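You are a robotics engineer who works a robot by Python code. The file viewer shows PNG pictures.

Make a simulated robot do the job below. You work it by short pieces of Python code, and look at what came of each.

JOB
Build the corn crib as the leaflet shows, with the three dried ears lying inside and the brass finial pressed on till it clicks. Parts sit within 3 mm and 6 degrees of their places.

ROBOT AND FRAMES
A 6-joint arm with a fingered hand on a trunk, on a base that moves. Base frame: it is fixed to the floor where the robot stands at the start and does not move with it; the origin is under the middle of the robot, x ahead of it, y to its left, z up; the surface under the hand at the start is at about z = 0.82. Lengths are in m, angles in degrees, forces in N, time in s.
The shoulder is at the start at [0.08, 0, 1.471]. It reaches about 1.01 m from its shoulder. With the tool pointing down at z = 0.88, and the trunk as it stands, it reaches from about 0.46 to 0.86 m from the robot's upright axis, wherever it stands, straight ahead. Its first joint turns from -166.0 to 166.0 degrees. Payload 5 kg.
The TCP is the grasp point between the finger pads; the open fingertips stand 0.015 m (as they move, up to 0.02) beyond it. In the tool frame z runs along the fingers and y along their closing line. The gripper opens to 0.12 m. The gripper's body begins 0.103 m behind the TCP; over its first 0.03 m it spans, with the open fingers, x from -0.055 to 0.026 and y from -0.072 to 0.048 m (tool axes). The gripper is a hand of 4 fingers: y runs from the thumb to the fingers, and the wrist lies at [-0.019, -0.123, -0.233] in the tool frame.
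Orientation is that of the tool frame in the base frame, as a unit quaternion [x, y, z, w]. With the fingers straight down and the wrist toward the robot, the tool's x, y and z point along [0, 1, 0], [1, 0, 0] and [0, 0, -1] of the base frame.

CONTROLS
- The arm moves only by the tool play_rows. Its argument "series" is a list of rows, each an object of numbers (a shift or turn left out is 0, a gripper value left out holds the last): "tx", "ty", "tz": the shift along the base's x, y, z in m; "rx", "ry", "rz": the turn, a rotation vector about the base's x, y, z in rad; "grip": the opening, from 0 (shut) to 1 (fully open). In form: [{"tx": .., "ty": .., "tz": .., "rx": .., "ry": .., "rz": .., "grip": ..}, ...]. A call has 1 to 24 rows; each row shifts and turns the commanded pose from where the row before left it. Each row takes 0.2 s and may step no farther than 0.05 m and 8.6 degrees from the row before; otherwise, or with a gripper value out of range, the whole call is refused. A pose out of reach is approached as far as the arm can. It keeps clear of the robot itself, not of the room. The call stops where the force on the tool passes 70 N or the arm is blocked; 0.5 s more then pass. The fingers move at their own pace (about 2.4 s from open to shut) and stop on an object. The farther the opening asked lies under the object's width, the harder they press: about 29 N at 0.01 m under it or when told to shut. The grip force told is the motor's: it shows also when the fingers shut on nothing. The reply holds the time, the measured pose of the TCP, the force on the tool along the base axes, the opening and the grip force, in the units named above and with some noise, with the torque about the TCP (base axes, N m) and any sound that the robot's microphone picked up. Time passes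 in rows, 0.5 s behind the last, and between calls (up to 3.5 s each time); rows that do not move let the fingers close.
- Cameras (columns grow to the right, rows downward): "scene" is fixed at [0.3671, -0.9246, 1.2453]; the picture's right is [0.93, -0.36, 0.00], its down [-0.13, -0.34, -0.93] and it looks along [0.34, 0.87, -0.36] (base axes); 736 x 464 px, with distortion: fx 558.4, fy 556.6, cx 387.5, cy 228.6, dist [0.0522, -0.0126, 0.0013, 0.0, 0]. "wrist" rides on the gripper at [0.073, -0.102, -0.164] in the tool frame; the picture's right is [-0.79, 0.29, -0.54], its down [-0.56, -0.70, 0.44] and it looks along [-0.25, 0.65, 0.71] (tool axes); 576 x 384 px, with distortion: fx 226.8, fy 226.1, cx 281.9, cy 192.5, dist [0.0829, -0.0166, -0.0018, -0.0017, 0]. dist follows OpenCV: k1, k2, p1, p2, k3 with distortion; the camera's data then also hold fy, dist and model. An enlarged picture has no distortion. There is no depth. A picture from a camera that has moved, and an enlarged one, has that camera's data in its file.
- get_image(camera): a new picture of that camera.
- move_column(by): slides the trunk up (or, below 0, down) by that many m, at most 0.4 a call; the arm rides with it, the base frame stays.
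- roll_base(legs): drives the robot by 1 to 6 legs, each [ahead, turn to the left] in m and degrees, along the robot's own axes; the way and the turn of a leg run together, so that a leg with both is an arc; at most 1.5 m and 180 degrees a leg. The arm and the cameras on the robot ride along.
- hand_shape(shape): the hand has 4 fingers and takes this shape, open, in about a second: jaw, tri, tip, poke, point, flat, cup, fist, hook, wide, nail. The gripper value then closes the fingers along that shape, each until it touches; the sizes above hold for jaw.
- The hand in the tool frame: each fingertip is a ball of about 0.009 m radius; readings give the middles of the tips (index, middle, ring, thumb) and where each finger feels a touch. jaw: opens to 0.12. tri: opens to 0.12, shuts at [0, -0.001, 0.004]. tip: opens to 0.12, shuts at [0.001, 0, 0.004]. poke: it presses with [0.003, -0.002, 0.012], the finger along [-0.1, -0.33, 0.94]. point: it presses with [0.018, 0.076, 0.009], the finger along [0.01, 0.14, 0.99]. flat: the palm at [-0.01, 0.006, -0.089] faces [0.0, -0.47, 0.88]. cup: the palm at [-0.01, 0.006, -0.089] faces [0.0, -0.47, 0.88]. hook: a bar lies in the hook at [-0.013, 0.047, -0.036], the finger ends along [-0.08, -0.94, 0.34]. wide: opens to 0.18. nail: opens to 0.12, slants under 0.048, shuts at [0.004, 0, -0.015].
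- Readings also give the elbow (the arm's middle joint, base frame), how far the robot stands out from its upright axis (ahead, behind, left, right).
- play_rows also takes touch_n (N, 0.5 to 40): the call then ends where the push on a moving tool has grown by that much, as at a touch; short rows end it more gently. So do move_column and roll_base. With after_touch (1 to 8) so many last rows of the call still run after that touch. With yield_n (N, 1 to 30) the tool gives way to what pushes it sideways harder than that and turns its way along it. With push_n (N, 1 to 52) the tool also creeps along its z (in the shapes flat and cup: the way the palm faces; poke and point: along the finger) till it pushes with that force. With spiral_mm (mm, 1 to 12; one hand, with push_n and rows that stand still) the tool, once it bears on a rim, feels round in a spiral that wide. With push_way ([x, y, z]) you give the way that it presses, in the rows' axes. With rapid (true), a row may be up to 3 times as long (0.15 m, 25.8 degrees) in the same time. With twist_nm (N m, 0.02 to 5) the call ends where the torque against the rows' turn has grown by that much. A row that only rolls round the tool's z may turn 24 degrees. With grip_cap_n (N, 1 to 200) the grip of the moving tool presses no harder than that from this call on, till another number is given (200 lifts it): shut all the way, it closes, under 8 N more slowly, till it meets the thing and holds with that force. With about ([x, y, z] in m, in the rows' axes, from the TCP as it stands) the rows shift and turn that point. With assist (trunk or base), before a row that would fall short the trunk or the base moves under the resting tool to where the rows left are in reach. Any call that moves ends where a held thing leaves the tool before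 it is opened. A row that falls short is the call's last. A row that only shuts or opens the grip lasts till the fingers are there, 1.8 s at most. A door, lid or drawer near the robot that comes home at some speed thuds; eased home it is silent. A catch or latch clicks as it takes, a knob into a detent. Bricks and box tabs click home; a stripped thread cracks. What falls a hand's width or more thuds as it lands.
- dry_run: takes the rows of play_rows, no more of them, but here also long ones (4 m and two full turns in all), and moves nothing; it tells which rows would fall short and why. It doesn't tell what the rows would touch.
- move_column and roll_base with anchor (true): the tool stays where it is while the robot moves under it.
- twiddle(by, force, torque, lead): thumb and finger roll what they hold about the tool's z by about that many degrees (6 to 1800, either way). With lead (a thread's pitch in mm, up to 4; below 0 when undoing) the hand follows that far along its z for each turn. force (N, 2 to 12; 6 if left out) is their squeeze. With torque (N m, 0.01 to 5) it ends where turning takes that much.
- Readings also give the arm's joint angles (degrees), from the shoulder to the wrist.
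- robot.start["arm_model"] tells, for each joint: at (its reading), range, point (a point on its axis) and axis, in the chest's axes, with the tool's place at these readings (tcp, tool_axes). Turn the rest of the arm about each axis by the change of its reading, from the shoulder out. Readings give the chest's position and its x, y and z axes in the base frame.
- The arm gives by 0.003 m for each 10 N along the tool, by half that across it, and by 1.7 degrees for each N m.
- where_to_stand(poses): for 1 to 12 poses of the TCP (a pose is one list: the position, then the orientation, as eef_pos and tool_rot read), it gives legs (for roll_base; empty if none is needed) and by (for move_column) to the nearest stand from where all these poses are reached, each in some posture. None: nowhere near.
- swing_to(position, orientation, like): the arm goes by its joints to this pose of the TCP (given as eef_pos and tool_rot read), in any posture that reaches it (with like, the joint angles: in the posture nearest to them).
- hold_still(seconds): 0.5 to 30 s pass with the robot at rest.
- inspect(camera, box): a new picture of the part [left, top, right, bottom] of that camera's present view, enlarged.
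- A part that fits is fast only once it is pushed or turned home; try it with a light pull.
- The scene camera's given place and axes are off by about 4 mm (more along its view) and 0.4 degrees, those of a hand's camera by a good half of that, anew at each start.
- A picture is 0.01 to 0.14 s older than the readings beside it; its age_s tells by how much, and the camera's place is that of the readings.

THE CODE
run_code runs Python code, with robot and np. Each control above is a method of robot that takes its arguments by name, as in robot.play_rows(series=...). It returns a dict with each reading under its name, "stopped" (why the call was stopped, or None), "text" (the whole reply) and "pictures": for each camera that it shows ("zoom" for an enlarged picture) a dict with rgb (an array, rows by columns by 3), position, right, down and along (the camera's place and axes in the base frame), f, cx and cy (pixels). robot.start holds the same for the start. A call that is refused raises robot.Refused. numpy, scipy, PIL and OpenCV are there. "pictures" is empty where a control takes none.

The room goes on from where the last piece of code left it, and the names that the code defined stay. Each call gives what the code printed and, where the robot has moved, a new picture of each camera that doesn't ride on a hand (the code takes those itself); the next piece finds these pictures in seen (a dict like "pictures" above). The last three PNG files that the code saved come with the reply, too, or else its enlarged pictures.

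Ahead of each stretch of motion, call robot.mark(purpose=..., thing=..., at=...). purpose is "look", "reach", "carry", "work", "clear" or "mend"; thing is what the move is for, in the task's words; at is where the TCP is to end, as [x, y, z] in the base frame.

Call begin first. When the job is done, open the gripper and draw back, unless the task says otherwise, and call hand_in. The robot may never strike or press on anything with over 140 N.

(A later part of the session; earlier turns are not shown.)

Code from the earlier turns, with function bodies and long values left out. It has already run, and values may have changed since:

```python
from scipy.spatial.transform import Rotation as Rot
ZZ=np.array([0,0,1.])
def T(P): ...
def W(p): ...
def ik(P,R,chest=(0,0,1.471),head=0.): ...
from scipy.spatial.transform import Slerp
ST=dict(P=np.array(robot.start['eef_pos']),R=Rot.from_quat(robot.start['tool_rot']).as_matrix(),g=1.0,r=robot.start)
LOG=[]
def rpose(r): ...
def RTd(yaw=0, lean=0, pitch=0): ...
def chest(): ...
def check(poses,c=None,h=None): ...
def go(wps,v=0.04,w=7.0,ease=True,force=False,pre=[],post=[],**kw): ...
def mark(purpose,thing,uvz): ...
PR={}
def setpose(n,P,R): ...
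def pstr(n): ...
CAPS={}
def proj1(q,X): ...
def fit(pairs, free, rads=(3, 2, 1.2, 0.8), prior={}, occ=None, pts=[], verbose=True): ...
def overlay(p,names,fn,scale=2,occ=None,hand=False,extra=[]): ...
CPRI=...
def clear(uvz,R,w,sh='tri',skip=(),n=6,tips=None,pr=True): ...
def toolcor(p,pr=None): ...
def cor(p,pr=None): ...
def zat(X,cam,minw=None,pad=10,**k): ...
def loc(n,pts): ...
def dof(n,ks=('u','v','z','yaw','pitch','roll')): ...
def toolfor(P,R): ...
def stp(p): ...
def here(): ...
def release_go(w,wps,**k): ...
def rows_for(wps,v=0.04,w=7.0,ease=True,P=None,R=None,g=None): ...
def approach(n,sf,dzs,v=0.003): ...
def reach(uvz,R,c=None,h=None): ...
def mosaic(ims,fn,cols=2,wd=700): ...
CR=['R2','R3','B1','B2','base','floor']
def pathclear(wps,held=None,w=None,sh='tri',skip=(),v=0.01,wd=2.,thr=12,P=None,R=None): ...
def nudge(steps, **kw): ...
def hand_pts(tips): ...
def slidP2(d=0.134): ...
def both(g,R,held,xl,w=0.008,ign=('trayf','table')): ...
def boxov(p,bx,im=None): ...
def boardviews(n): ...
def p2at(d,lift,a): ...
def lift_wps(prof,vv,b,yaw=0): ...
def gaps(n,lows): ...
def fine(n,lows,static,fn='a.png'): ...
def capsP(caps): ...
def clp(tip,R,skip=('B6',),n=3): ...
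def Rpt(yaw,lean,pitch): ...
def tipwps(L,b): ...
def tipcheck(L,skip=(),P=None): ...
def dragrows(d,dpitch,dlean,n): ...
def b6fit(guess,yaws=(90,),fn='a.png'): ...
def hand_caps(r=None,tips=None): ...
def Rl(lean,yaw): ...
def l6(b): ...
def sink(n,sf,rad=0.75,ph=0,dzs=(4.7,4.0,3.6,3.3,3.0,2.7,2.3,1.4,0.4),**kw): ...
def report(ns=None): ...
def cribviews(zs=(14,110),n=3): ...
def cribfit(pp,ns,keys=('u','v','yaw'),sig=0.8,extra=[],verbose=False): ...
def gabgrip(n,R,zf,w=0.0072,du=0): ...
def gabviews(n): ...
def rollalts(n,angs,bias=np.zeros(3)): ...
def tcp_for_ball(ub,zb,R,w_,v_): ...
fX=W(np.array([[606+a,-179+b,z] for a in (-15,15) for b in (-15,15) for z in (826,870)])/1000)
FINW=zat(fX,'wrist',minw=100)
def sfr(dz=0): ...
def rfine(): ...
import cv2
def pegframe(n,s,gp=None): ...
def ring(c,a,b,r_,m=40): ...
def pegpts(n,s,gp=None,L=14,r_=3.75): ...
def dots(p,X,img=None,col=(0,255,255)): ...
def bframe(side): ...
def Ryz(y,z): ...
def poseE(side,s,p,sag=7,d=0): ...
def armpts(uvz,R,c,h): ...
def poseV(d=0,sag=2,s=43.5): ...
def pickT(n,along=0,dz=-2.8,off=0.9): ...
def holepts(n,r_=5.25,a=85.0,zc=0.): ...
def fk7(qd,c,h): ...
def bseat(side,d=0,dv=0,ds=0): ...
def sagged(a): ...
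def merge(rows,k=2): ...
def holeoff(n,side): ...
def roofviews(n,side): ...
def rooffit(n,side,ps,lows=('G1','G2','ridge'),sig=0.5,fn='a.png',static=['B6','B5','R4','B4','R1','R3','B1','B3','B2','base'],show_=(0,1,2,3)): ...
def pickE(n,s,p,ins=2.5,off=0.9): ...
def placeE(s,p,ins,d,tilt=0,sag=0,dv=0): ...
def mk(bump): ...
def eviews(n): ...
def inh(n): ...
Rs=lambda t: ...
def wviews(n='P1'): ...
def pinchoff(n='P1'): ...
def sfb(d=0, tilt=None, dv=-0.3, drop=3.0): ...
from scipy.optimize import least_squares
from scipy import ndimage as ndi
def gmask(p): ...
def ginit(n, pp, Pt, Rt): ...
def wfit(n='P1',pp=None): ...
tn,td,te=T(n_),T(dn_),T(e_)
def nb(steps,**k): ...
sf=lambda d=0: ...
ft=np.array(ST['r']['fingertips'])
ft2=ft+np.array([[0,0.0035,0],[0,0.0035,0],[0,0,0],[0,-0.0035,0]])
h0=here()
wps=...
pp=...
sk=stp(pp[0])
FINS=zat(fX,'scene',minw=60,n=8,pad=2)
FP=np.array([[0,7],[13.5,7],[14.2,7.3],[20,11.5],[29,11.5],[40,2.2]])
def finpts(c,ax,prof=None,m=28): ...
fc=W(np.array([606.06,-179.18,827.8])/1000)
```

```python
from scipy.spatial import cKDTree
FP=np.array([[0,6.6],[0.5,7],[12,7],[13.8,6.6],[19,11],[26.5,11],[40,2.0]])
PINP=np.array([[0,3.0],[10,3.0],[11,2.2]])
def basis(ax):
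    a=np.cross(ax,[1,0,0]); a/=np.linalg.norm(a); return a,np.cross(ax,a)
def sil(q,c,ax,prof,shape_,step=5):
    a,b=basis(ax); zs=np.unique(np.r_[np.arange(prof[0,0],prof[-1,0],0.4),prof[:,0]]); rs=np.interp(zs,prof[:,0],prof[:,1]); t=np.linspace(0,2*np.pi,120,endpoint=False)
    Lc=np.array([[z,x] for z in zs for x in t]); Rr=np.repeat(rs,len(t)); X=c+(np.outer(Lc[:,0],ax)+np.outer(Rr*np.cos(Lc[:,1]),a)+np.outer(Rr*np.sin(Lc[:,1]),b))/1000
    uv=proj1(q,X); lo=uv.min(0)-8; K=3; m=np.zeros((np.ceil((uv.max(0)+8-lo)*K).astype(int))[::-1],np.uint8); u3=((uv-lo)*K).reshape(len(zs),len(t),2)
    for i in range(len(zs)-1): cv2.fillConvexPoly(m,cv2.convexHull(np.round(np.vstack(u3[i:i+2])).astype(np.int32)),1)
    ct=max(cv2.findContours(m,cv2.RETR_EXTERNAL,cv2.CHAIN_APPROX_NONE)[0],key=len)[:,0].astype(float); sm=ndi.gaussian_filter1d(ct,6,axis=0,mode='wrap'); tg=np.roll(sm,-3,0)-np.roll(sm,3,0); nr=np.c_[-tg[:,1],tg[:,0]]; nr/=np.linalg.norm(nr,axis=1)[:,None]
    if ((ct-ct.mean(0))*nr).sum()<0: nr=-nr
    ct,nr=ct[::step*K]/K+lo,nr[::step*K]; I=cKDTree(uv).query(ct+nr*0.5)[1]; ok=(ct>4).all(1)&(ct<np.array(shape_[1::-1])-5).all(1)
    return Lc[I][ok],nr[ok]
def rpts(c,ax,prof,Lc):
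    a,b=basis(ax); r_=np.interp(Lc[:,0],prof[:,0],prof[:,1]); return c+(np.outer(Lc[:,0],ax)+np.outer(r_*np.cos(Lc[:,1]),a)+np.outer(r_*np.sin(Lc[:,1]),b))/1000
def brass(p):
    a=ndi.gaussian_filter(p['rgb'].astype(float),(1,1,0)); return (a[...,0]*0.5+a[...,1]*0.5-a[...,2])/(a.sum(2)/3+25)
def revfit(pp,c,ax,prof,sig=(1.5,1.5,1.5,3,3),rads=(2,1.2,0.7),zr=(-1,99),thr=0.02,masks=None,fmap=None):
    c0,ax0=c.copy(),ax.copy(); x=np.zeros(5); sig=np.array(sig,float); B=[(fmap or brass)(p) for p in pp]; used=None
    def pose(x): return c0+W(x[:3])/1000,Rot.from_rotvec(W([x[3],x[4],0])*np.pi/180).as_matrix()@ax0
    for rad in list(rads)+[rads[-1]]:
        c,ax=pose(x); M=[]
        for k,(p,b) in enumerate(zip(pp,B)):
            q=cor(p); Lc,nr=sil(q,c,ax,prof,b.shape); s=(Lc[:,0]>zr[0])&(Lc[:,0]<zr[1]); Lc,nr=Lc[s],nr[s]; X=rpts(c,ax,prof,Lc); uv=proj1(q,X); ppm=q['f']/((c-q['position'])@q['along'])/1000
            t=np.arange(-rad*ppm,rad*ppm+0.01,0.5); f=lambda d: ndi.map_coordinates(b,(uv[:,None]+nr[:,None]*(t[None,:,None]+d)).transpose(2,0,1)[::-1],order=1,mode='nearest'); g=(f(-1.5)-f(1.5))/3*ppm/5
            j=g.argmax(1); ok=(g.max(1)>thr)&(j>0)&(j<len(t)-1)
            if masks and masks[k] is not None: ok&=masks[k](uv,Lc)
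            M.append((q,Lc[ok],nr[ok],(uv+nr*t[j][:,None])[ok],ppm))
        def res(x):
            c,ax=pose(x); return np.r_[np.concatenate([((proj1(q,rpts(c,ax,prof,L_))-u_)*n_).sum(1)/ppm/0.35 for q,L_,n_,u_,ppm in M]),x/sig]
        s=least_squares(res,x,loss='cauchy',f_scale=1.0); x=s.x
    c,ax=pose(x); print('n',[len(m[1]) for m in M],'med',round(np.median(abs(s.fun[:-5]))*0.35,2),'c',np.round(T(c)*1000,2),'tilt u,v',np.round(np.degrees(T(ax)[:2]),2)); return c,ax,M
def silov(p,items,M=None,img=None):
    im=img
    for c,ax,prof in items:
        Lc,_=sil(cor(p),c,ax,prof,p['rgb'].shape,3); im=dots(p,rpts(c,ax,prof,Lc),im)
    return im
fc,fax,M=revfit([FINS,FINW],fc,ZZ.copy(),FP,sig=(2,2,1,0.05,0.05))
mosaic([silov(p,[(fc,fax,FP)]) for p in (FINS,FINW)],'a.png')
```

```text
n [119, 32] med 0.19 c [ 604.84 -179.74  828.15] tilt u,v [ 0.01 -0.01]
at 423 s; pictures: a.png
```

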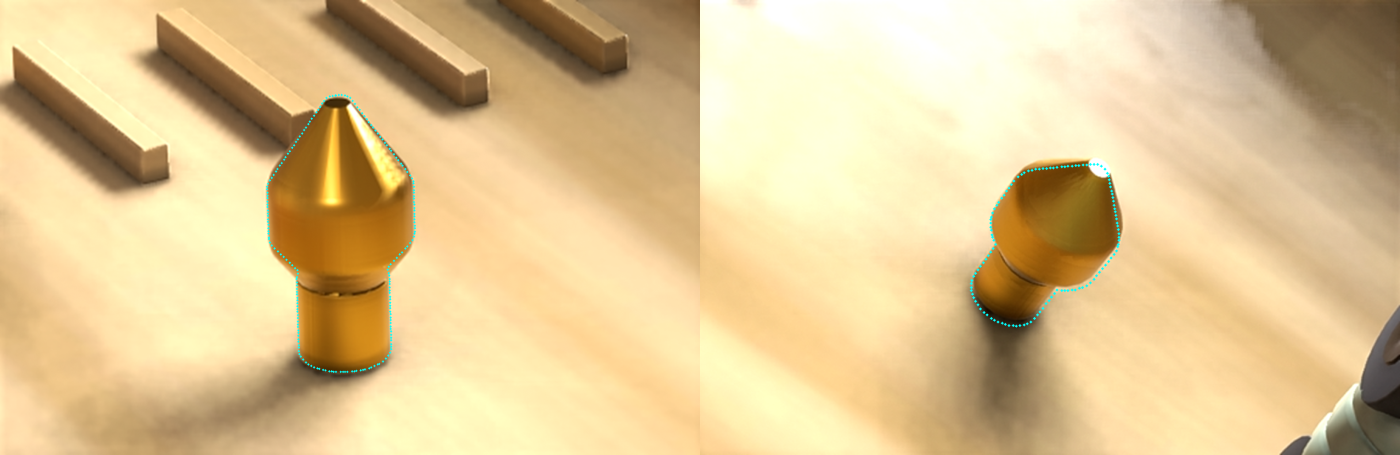

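```python
FP=np.array([[0,6.6],[0.5,7],[12,7],[13.5,6.8],[18.3,10.9],[27,10.9],[40,2.0]])
CAPS['finial']=[(fc+[0,0,0.019],fc+[0,0,0.027],0.011),(fc+[0,0,0.005],fc+[0,0,0.037],0.004)]
c,h=chest(); Rf=RTd(0,0); gF=T(fc)+[-0.001,0.0003,0.0285]; gFp=gF+[-0.001,0,0.032]
qa=ik(ST['P'],ST['R'],c,h)[0]; qb=ik(W(gFp),Rf,c,h)[0]; print(qa,qb)
sl=Slerp([0,1],Rot.from_matrix([ST['R'],Rf])); Rs=lambda t: sl(t).as_matrix()
wps=[(np.array([0.655,-0.03,0.962]),Rs(0.15),0.034),(np.array([0.635,-0.11,0.955]),Rs(0.55),0.042),(gFp+[0.003,0.008,0.025],Rs(0.93),0.044),(gFp,Rf,0.044,0.02)]
pathclear(wps,thr=50); rows,poses=rows_for(wps,v=0.04,w=7.5); print(len(rows),check(poses))
clear(gF,Rf,0.04,n=3)
pin0=loc('ridge',[0,0,PR['hr']])[0]; print(T(pin0),reach(T(pin0)+[0,0,0.0285],Rf),reach(T(pin0)+[0,0,0.07],Rf))
```

```text
[  -3.7025   34.446     0.       53.6645   56.6258 -104.7183  102.5124] [ -6.0054   2.2875   0.     110.4749  -0.5296 -75.8971   1.0088]
hand {'P1': (23.6, 'in', [659, 13, 957]), 'B5': (31.0, 'in', [659, 13, 957]), 'G1': (42.5, 'in', [659, 13, 957]), 'sill': (44.6, 'cam', [659, 13, 957]), 'B3': (45.5, 'in', [659, 13, 957]), 'R4': (46.2, 'in', [659, 13, 957]), 'finial': (21.7, 'i3', [603, -179, 889]), 'trayf': (44.1, 'in', [603, -179, 889]), 'table': (48.1, 'in', [603, -179, 889])}
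reach 0
20 [ 9  7  4  3  2  1  0  0  0  1  2  4  7 10 14 18 24 30 36 37]
[ 603.8 -179.4  856.6] [(9.0, 'finial', 't3'), (12.1, 'trayf', 'in'), (16.1, 'table', 'in')]
[0.5789 0.1666 0.9814] (18, [-49, 25, 101, -25, -97, 35]) (13, [-49, 28, 104, -25, -102, 33])
at 423 s; pictures: none, as the robot has not moved
```

```python
wps=[]
for t in (0.15,0.35,0.55,0.75,0.9):
    P_,R_=fk7(qa+(qb-qa)*t,c,h); print(t,np.round(T(P_)*1000),clear(T(P_),R_,0.04,pr=False,n=1)); wps.append([T(P_),R_,0.034+0.01*t])
for w_,pos in zip(wps,((0.655,-0.03,0.955),(0.64,-0.075,0.94),(0.625,-0.115,0.928),(0.612,-0.15,0.918),(0.605,-0.172,0.908))): w_[0]=np.array(pos)
wps.append((gFp,Rf,0.044,0.02))
pathclear(wps,thr=40); rows,poses=rows_for(wps,v=0.04,w=7.5); print(len(rows),check(poses))
```

```text
0.15 [651.   7. 926.] [(29.8, 'c1a', 'm1')]
0.35 [638. -18. 892.] [(4.8, 'c1b', 'm1')]
0.55 [626. -55. 869.] [(-0.3, 'c1a', 'mn')]
0.75 [ 616. -104.  863.] [(3.8, 'c1a', 'mn')]
0.9 [ 608. -148.  873.] [(16.9, 'finial', 'm3')]
hand {'P1': (23.4, 'in', [659, 13, 957]), 'B5': (30.8, 'in', [659, 13, 957]), 'finial': (21.7, 'i3', [603, -179, 889])}
reach 9
20 [10  9  9  9  9 10 11 12 12 14 15 17 18 21 23 26 29 33 37 37]
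at 423 s; pictures: none, as the robot has not moved
```

```python
mark('reach','brass finial',gF)
r=go(wps,v=0.04,w=7.5)
fX=finpts(fc,ZZ); FW=zat(fX,'wrist',minw=80,n=6,pad=4); FS=zat(fX,'scene',minw=70,n=6,pad=4)
c1,ax1,M=revfit([FW],fc,ZZ.copy(),FP,sig=(2,2,0.3,0.05,0.05)); c2,ax2,M=revfit([FS,FW],fc,ZZ.copy(),FP,sig=(2,2,0.7,0.05,0.05))
mosaic([silov(p,[(c1,ax1,FP)]) for p in (FS,FW)],'a.png')
pq=zat(loc('base',[[a,b_,z] for a in (-92,92) for b_ in (-112,112) for z in (-14,160)]),'scene',n=4,pad=2); overlay(pq,CR,'b.png')
```

```text
t 426.9 uvz [ 0.6037 -0.1803  0.8887] err [ 0.9 -0.9  0.1] [ 0.36 -0.6   0.32] F [ 0.3 -0.2  0. ] M [-0.02  0.    0.01] w 0.0438 gf 0.0 
n [103] med 0.09 c [ 604.76 -178.45  828.  ] tilt u,v [-0.01 -0.  ]
n [106, 103] med 0.14 c [ 605.21 -178.73  827.24] tilt u,v [-0.   -0.01]
at 427 s; pictures: scene, a.png, b.png
```

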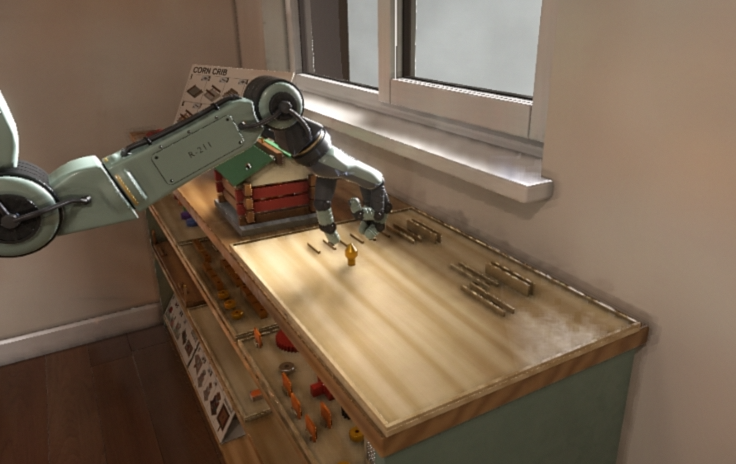

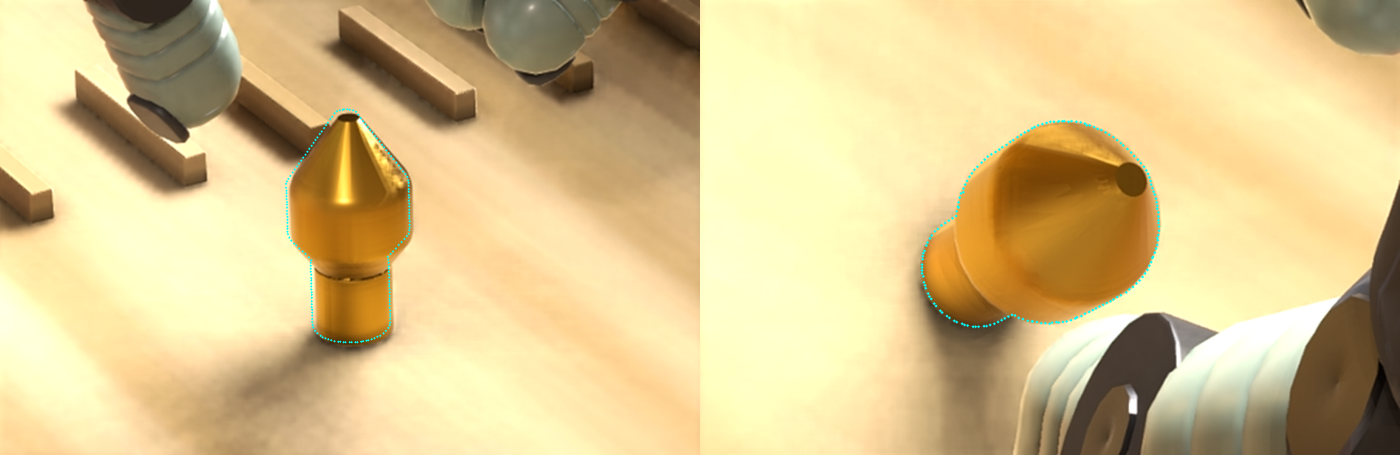

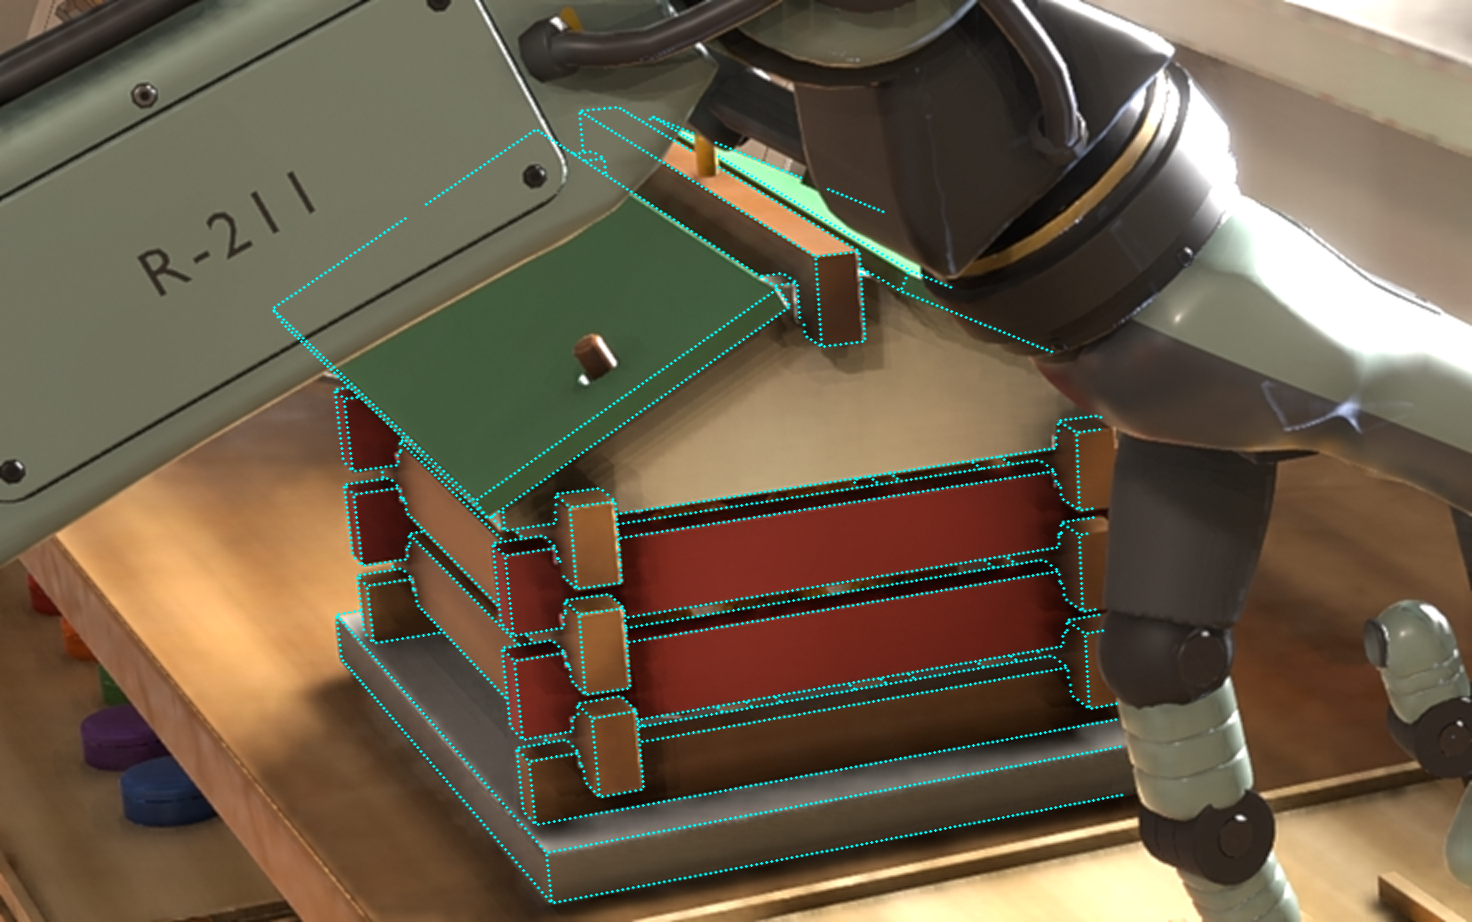

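```python
fc=c1; gF=T(fc)+[-0.0010,0.0003,0.0283]; b=T(rpose(ST['r'])[0]-ST['P'])
r=go([(gF-b+[0,0,0.012],Rf,0.038,0.02),(gF-b,Rf,0.032,0.012)],post=[dict(grip=0.0),{},{}],grip_cap_n=20)
print(ST['r']['fingertips'])
fX=finpts(fc,ZZ); FW=zat(fX,'wrist',minw=80,n=6,pad=4); FS=zat(fX,'scene',minw=70,n=6,pad=4)
c1,ax1,M=revfit([FS,FW],fc,ZZ.copy(),FP,sig=(2,2,1,4,4),rads=(3,2,1.2,0.7))
mosaic([silov(p,[(c1,ax1,FP)]) for p in (FS,FW)],'a.png')
```

```text
t 429.7 uvz [ 0.604  -0.1777  0.8553] err [ 1.1 -0.4 -0.9] [ 0.44 -0.52  0.16] F [ 0.  -0.4  0.6] M [-0.02 -0.01 -0.03] w 0.0109 gf 15.7 
    touch: [[0.0063, 0.0083, 0.0054], [-0.008, 0.0095, 0.0048], -, [-0.0009, -0.0101, 0.0045]]
[[0.011, 0.0123, 0.0057], [-0.0128, 0.0134, 0.0052], [-0.034, -0.0079, -0.0719], [0.0, -0.0167, 0.0021]]
n [77, 74] med 0.28 c [ 605.16 -179.04  827.16] tilt u,v [-0.55 -1.05]
at 430 s; pictures: scene, a.png
```

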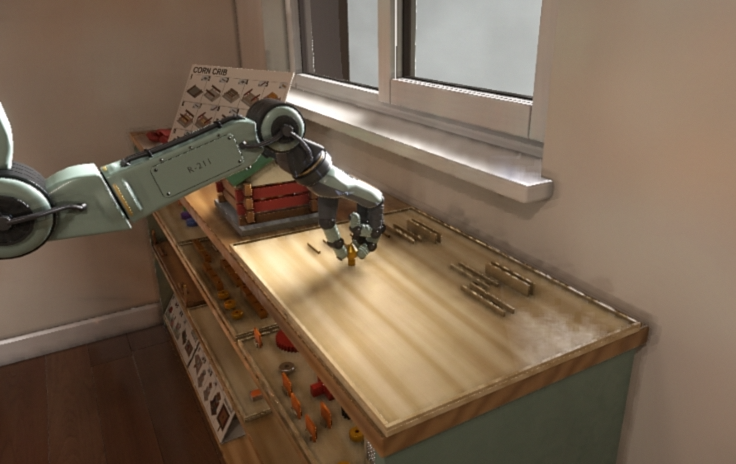

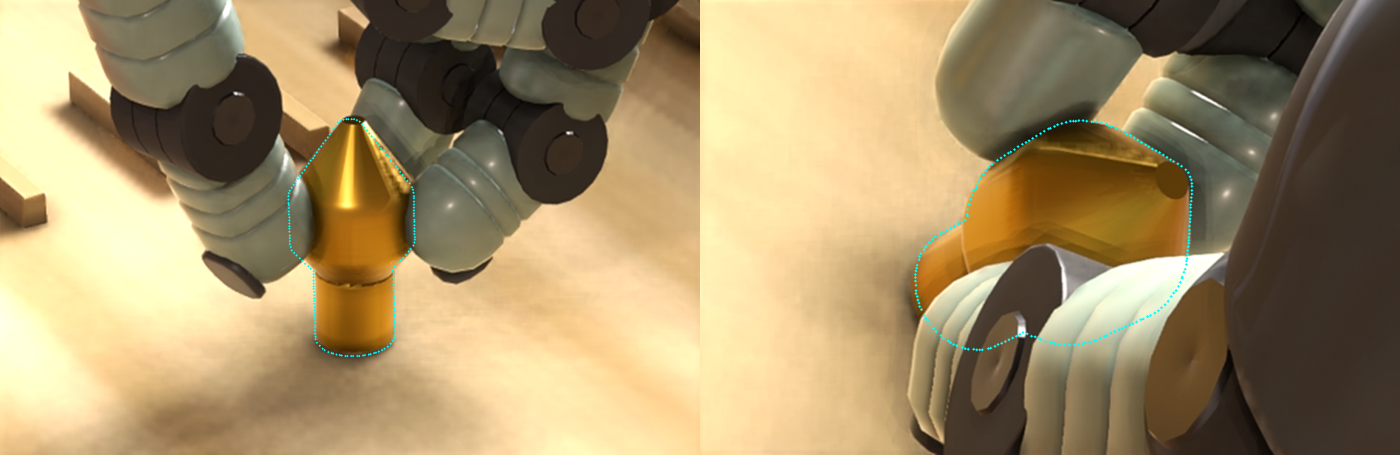

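```python
Pt,Rt=rpose(ST['r']); FH=dict(c=Rt.T@(c1-Pt),ax=Rt.T@ax1); print(FH); CAPS.pop('finial',None)
bias=np.array([2.3,0.3,1.8])/1000
gP=T(pin0)+[0,0,0.017]-T(Rf@FH['c'])-bias; h0=here()
wps=[(h0+[0,0,0.03],Rf,None,0.02),(np.array([0.595,-0.10,0.985]),Rf),(np.array([0.583,0.02,1.043]),Rf),(gP+[0,-0.025,0.016],Rf),(gP,Rf,None,0.014)]
pathclear(wps,w=0.011,thr=40)
mark('carry','brass finial',gP-[0,0,0.017])
r=go(wps)
def finlook(sig=(1.5,1.5,1.5,2.5,2.5)):
    global fc,fax,pinc,FW,FS
    Pt,Rt=rpose(ST['r']); fc=Pt+Rt@FH['c']; fax=Rt@FH['ax']
    X=np.vstack([finpts(fc,fax),finpts(pin0,ZZ,PINP)]); FW=zat(X,'wrist',minw=80,n=8,pad=4); FS=zat(X,'scene',minw=60,n=8,pad=2)
    pr_=[zat(loc('ridge',[[x,y,z] for x in (a,b_) for y in (-60,60) for z in (-20,24)]),'wrist',n=3,pad=2) for a,b_ in ((20,110),(-110,-20))]+[zat(loc('ridge',[[x,y,z] for x in (-110,60) for y in (-30,30) for z in (0,24)]),'scene',n=4,pad=2)]
    sk=stp(FW); fr=['ridge.u','ridge.v','ridge.yaw','ridge.z']
    fit([(p,CR) for p in pr_+[FW]],sk+fr,rads=(3,1.8,1.0),prior={**{k:CPRI[k] for k in sk},**{k:(PR[k],0.5) for k in fr}},verbose=False); Pt,Rt=toolcor(FW); print(pstr('ridge'),'true-cmd',np.round(T(Pt-ST['P'])*1000,2))
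    fc=Pt+Rt@FH['c']; fax=Rt@FH['ax']; pinc=loc('ridge',[0,0,PR['hr']])[0]
    return pr_
pr_=finlook()
mosaic([silov(p,[(fc,fax,FP),(pinc,ZZ,PINP)],img=overlay(p,['ridge'],None)) for p in (FS,FW)]+[overlay(p,CR,None) for p in pr_[:2]],'a.png')
```

```text
{'c': array([-0.0015,  0.0009,  0.0281]), 'ax': array([-0.0106, -0.0005, -0.9999])}
hand {'trayf': (21.4, 'in', [603, -177, 866]), 'table': (25.4, 'in', [603, -177, 866]), 'pin': (18.0, 'in', [576, 168, 1025]), 'ridge': (26.8, 'in', [576, 168, 1025]), 'P1': (31.8, 'in', [576, 168, 1025]), 'P2': (33.7, 'tn', [576, 168, 1025])}
reach 12
t 433.0 uvz [0.5754 0.1667 1.0229] err [-0.3 -1.2 -1.8] [ 0.36 -0.6   0.16] F [ 0.3 -0.  -0.1] M [-0.03 -0.   -0.03] w 0.0109 gf 20.1 
    touch: [[0.0065, 0.0082, 0.0056], [-0.0082, 0.0088, 0.0048], -, [-0.0007, -0.0094, 0.0038]]
ridge u 579.02 v 167.32 z 957.84 yaw 88.34 pitch 0.10 roll 0.53 true-cmd [ 1.33 -2.75 -0.3 ]
at 433 s; pictures: scene, a.png
```

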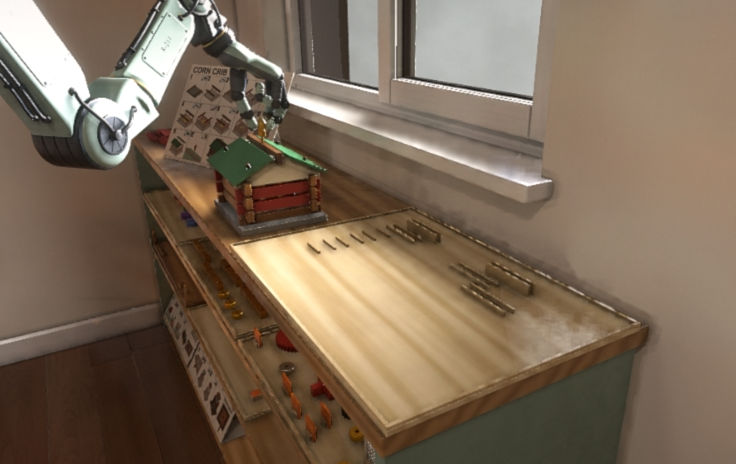

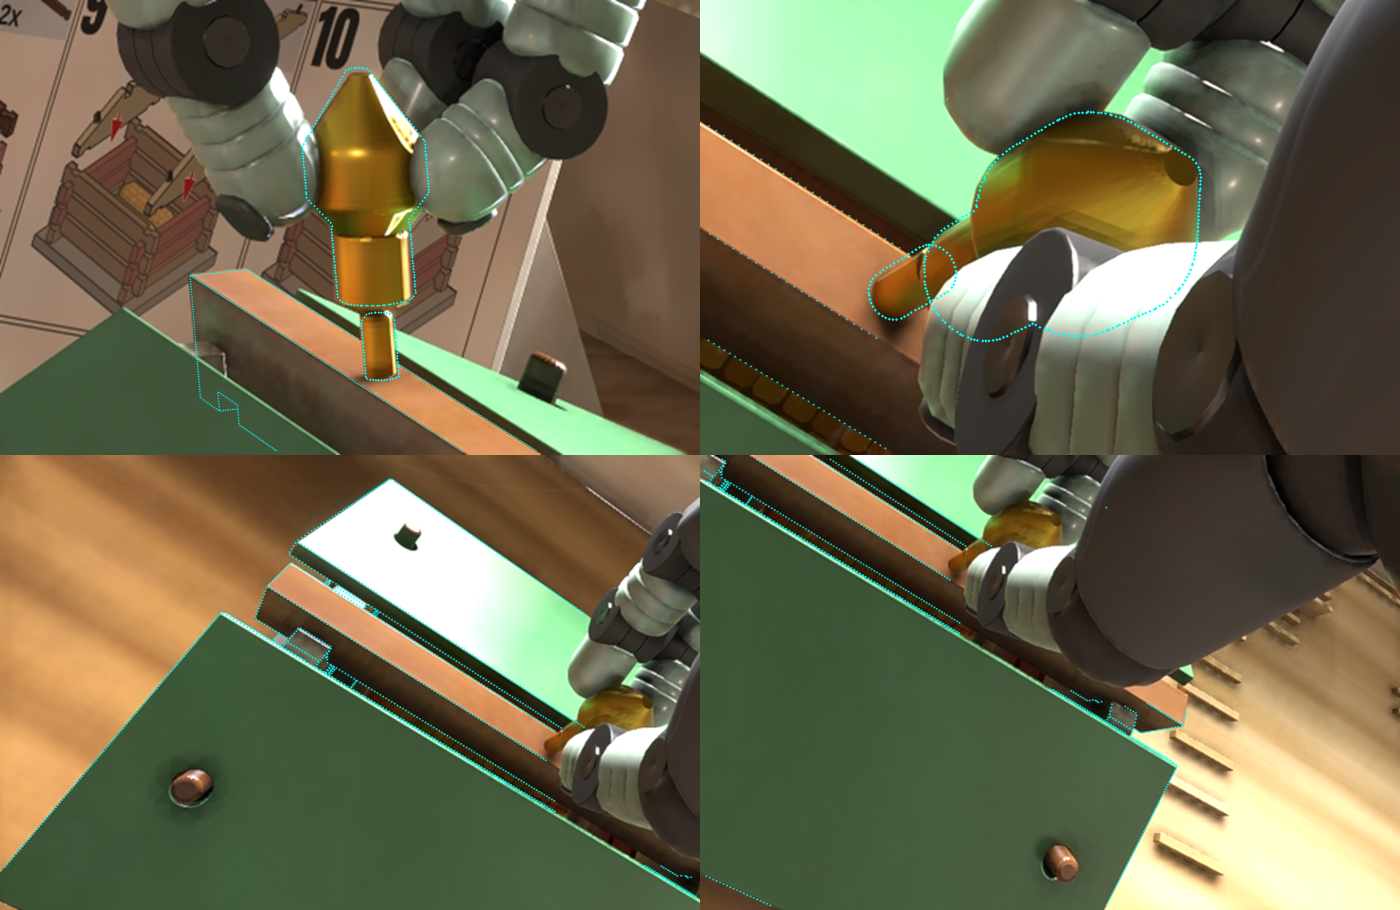

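```python
def gen(p):
    a=ndi.gaussian_filter(p['rgb'].astype(float),(1,1,0)); return a
def revfit2(pp,c,ax,prof,masks,sig=(1.5,1.5,1.5,3,3),rads=(1.5,1.0,0.6)):
    # edges by colour change of any kind
    c0,ax0=c.copy(),ax.copy(); x=np.zeros(5); sig=np.array(sig,float); B=[np.log(gen(p)+20) for p in pp]
    def pose(x): return c0+W(x[:3])/1000,Rot.from_rotvec(W([x[3],x[4],0])*np.pi/180).as_matrix()@ax0
    for rad in list(rads)+[rads[-1]]:
        c,ax=pose(x); M=[]
        for k,(p,b) in enumerate(zip(pp,B)):
            q=cor(p); Lc,nr=sil(q,c,ax,prof,b.shape,3); X=rpts(c,ax,prof,Lc); uv=proj1(q,X); s=masks[k](X,Lc,p); Lc,nr,uv=Lc[s],nr[s],uv[s]; ppm=q['f']/((c-q['position'])@q['along'])/1000
            t=np.arange(-rad*ppm,rad*ppm+0.01,0.5); f=lambda d: np.stack([ndi.map_coordinates(b[...,ch],(uv[:,None]+nr[:,None]*(t[None,:,None]+d)).transpose(2,0,1)[::-1],order=1,mode='nearest') for ch in range(3)],-1)
            d=f(-1.5)-f(1.5); g=np.linalg.norm(d-0.7*d.mean(-1,keepdims=True),axis=-1); j=g.argmax(1); ok=(g.max(1)>0.04)&(j>0)&(j<len(t)-1)
            M.append((q,Lc[ok],nr[ok],(uv+nr*t[j][:,None])[ok],ppm))
        def res(x):
            c,ax=pose(x); return np.r_[np.concatenate([((proj1(q,rpts(c,ax,prof,L_))-u_)*n_).sum(1)/ppm/0.3 for q,L_,n_,u_,ppm in M]),x/sig]
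        s=least_squares(res,x,loss='cauchy'); x=s.x
    c,ax=pose(x); print('n',[len(m[1]) for m in M],'med',round(np.median(abs(s.fun[:-5]))*0.3,2),'c',np.round(T(c)*1000,2),'tilt u,v',np.round(np.degrees(T(ax)[:2]),2)); return c,ax,M
def vis(X,Lc,p,pad=1.0):
    # not hidden by the hand
    q=cor(p); Pt,Rt=toolcor(FW); H,Rr,_=hand_pts(np.array(ST['r']['fingertips'])); H=Pt+H@Rt.T; keep=np.linalg.norm(H-q['position'],axis=1)>0.05; H,Rr=H[keep],Rr[keep]; D=X-q['position']; L=np.linalg.norm(D,axis=1); D/=L[:,None]; Hq=H-q['position']; s=np.minimum(D@Hq.T,L[:,None]+0.001); d=np.linalg.norm(D[:,None]*s[...,None]-Hq[None],axis=2)*1000-Rr
    return d.min(1)>pad
def finfit(fn='a.png',pinz=9.5):
    global fc,fax,pinc
    fc,fax,M=revfit2([FS,FW],fc,fax,FP,[vis,vis])
    pm=lambda X,Lc,p: vis(X,Lc,p)&(Lc[:,0]<(pinz if p['cam']=='scene' else min(pinz,5.5)))
    pinc,_,M2=revfit2([FS,FW],pinc,ZZ.copy(),PINP,[pm,pm],sig=(0.4,0.4,0.3,0.02,0.02),rads=(0.9,0.6))
    print('finial-pin',np.round(T(fc-pinc)*1000,2)); Pt,Rt=toolcor(FW); FH.update(c=Rt.T@(fc-Pt),ax=Rt.T@fax); print('in hand',np.round(FH['c']*1000,2),np.round(np.degrees(FH['ax'][:2]),2))
    ims=[]
    for p,m in zip((FS,FW),M):
        im=silov(p,[(fc,fax,FP),(pinc,ZZ,PINP)]); ims.append(im)
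    mosaic(ims+[FS['rgb'],FW['rgb']],fn)
finfit()
```

```text
n [102, 82] med 0.12 c [578.04 163.63 995.57] tilt u,v [ 0.8  -0.33]
n [44, 22] med 0.1 c [579.07 167.07 981.89] tilt u,v [-0. -0.]
finial-pin [-1.03 -3.44 13.68]
in hand [-1.69  0.73 28.87] [0.05 1.39]
at 433 s; pictures: a.png
```

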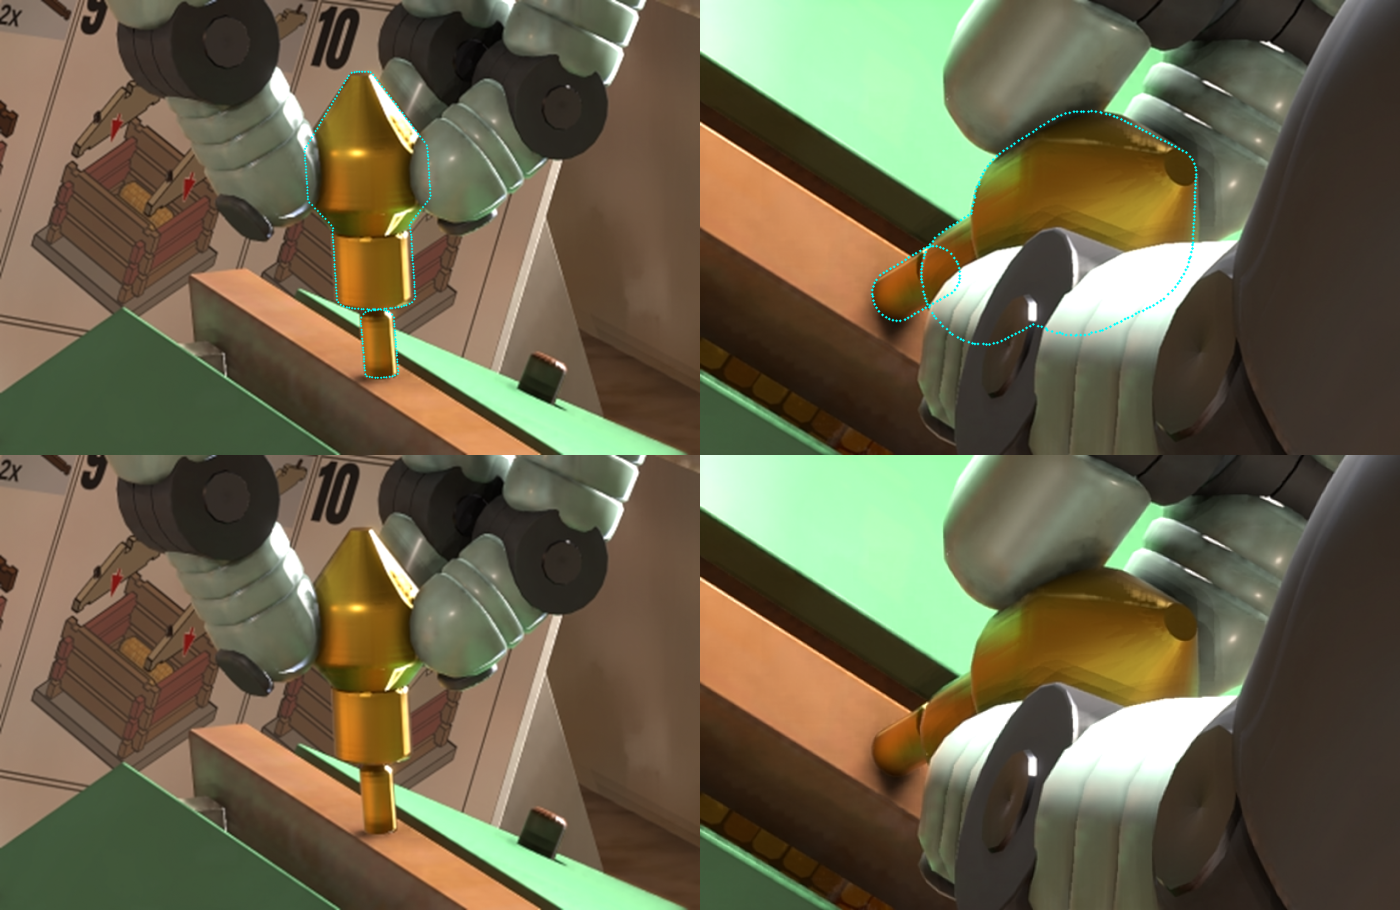

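```python
def finmove(dz,pin=None):
    pin=pinc if pin is None else pin; dR=Rot.from_rotvec(np.cross(fax,ZZ)).as_matrix(); return T(pin+[0,0,dz/1000]+dR@(ST['P']-fc)),dR@ST['R']
pinc=W(np.array([579.05,167.25,981.6])/1000)
r=go([finmove(12.6)],v=0.003,w=1,ease=False)
pr_=finlook(); finfit()
```

```text
t 433.9 uvz [0.5768 0.1704 1.0233] err [ 0.6 -1.2 -0. ] [ 0.22 -0.49  0.16] F [0.4 1.  0.1] M [-0.   -0.01  0.  ] w 0.0108 gf 19.9 
    touch: [[0.0076, 0.0074, 0.0048], [-0.0079, 0.0094, 0.0049], -, [-0.0001, -0.0092, 0.0039]]
ridge u 579.09 v 167.39 z 957.79 yaw 88.35 pitch 0.10 roll 0.53 true-cmd [ 1.6  -2.43  0.96]
n [105, 84] med 0.11 c [579.32 167.49 995.41] tilt u,v [0.09 0.22]
n [40, 19] med 0.12 c [578.96 166.76 981.87] tilt u,v [-0.  0.]
finial-pin [ 0.36  0.73 13.54]
in hand [-1.75  0.78 28.89] [0.23 1.4 ]
at 434 s; pictures: scene, a.png
```

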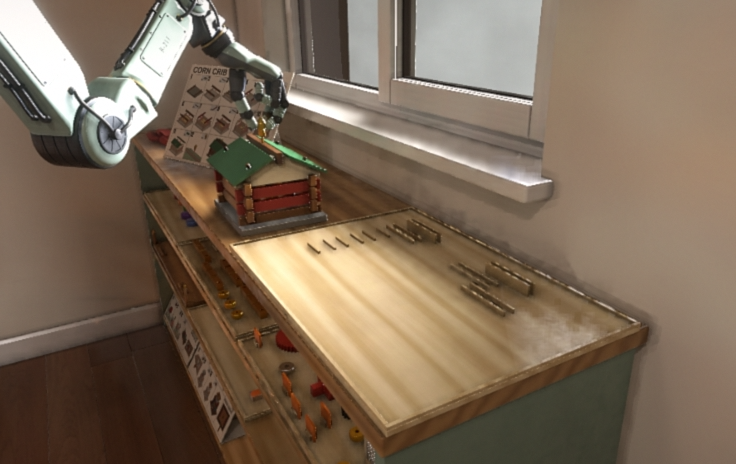

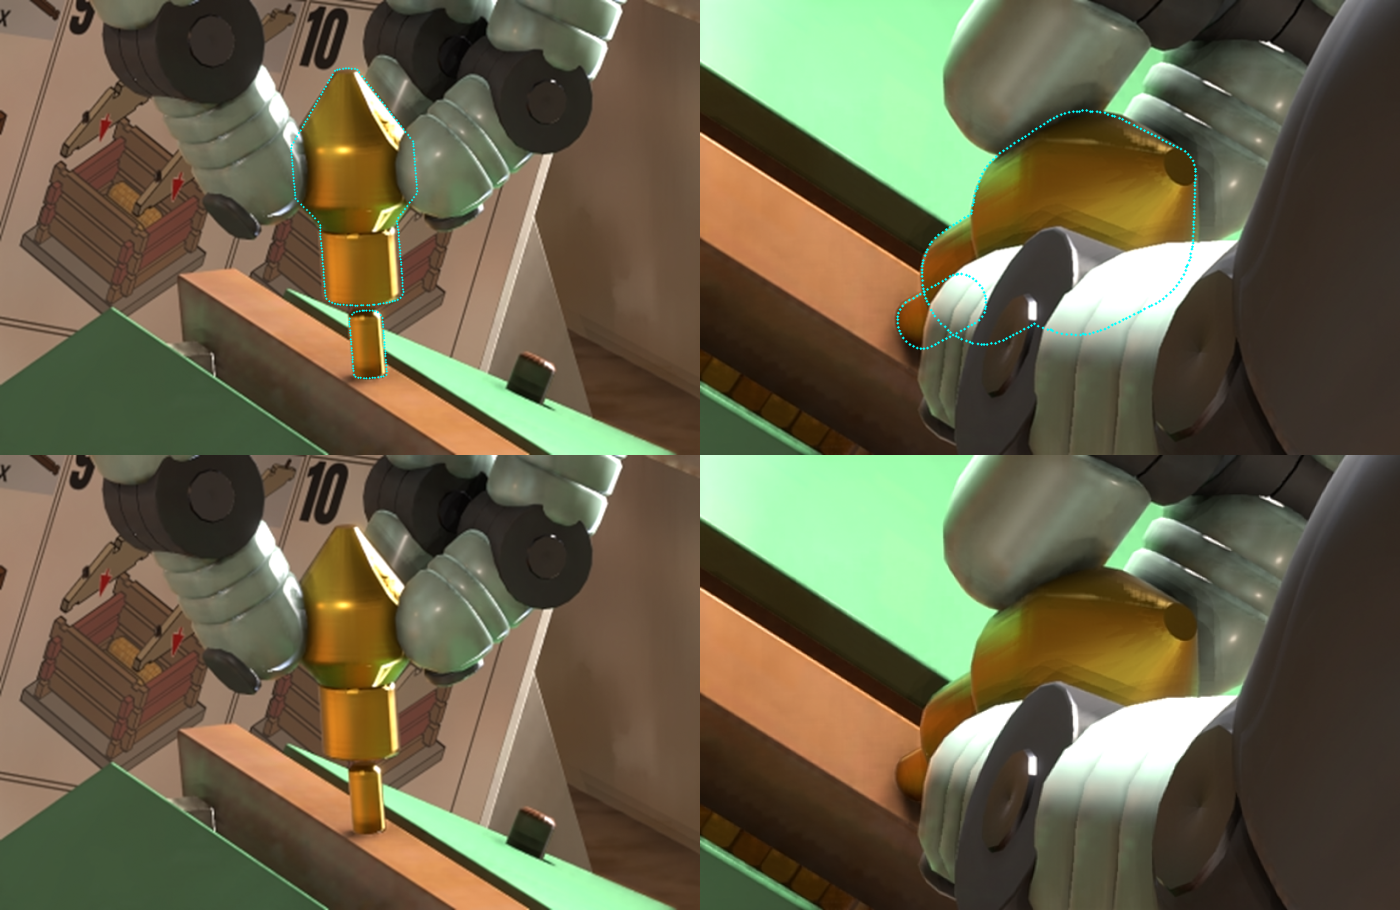

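```python
r=nudge([(-0.3,-0.45,-1.6),(0,0,-1.4),(0,0,-1.5),(0,0,-1.7)])
pr_=finlook(); finfit(pinz=6)
```

```text
t 434.9 uvz [0.5775 0.1689 1.0159] err [ 1.5 -2.3 -1.2] [ 0.22 -0.49  0.16] F [-0.1 -0.4 -0.5] M [-0.01  0.04 -0.01] w 0.0108 gf 20.2 
    touch: [[0.0073, 0.0076, 0.0052], [-0.0086, 0.0087, 0.0047], -, [0.0003, -0.0101, 0.0042]]
ridge u 579.17 v 167.62 z 957.77 yaw 88.37 pitch 0.10 roll 0.53 true-cmd [ 2.12 -1.96  0.35]
n [113, 83] med 0.13 c [579.34 167.38 988.79] tilt u,v [0.24 0.74]
n [32, 8] med 0.15 c [579.06 167.23 981.83] tilt u,v [-0. -0.]
finial-pin [0.28 0.15 6.96]
in hand [-1.88  0.58 28.7 ] [0.73 1.56]
at 435 s; pictures: scene, a.png
```

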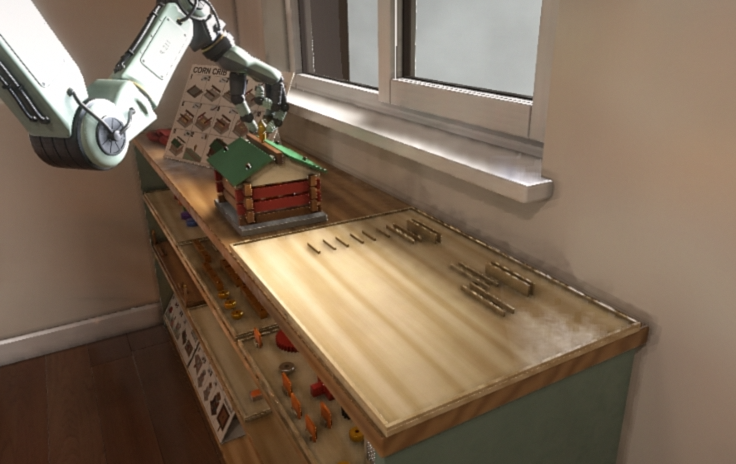

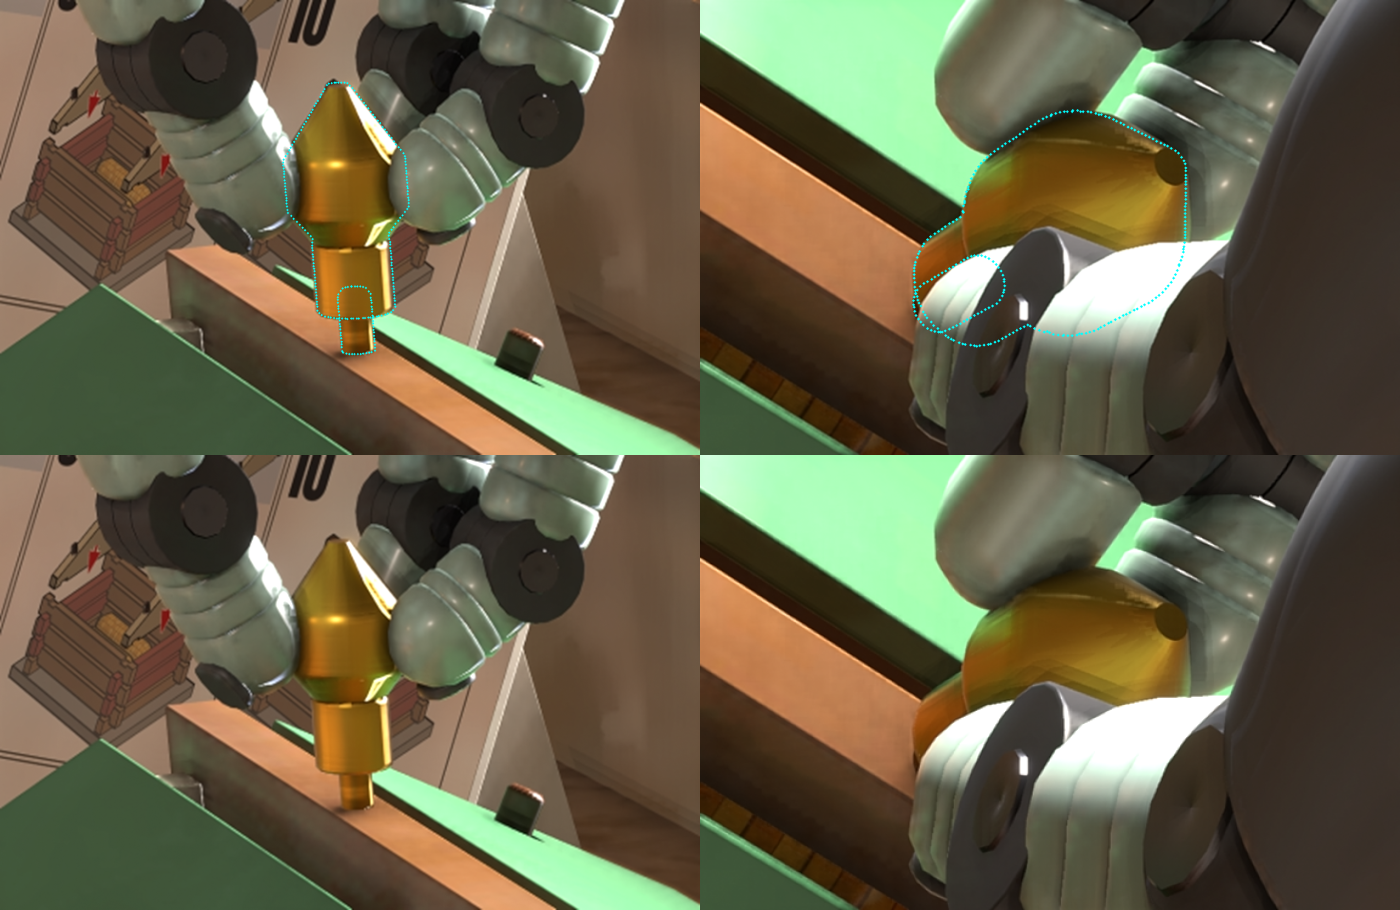

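```python
mark('work','brass finial',here()-[0,0,0.007])
r=nudge([(-0.1,0,-2),(-0.1,0,-2),(0,0,-2),(0,0,-1.8),(0,0,-1.8),(0,0,-1.8),(0,0,-1.6),(0,0,0),(0,0,0)],grip_cap_n=26)
print(r['text'][:400]); print([k for k in r if k not in LOG[-2]])
pr_=finlook(); FH0=dict(FH); fc=np.array([fc[0],fc[1],max(fc[2],pinc[2]+0.0007)])
fc,fax,M=revfit2([FS,FW],fc,fax,FP,[vis,vis],rads=(2.5,1.5,1,0.6)); print('finial-pin',np.round(T(fc-pinc)*1000,2)); mosaic([silov(p,[(fc,fax,FP)]) for p in (FS,FW)]+[FS['rgb'],FW['rgb']],'a.png')
```

```text
t 436.8 uvz [0.5772 0.1703 1.0094] err [ 1.4 -0.9  5.3] [ 0.36 -0.83 -0.  ] F [-0.5 -1.6  7.8] M [-0.   -0.02 -0.08] w 0.0099 gf 26.5 
    touch: [[0.0083, 0.007, 0.0042], [-0.0091, 0.0093, 0.0039], -, [0.0001, -0.0085, 0.0028]]
    heard: snap
t: 436.8
eef_pos: [0.5412, 0.2632, 1.0094]
tool_rot: [0.646, 0.763, 0.011, 0.009]
contact_force: [-0.2, -1.7, 7.8]
mean force: [-0.16, -1.05, 8.67]
wrist_torque: [0.0, -0.02, -0.08]
gripper_width: 0.0099
gripper_force: 26.5
shape: tri
fingertips: [[0.0133, 0.0103, 0.0043], [-0.0129, 0.0131, 0.0046], [-0.0333, -0.0049, -0.0775], [0.0011, -0.015, 0.0029]]
touch: [[0.0083, 0.007, 0.0042], [-0.0091, 0
['mean force', 'heard']
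ridge u 579.17 v 167.87 z 957.83 yaw 88.30 pitch 0.10 roll 0.53 true-cmd [ 1.51 -1.93  5.87]
n [112, 74] med 0.09 c [579.45 167.37 981.7 ] tilt u,v [1.08 0.72]
finial-pin [ 0.06 -0.54  0.36]
at 437 s; pictures: scene, a.png
```

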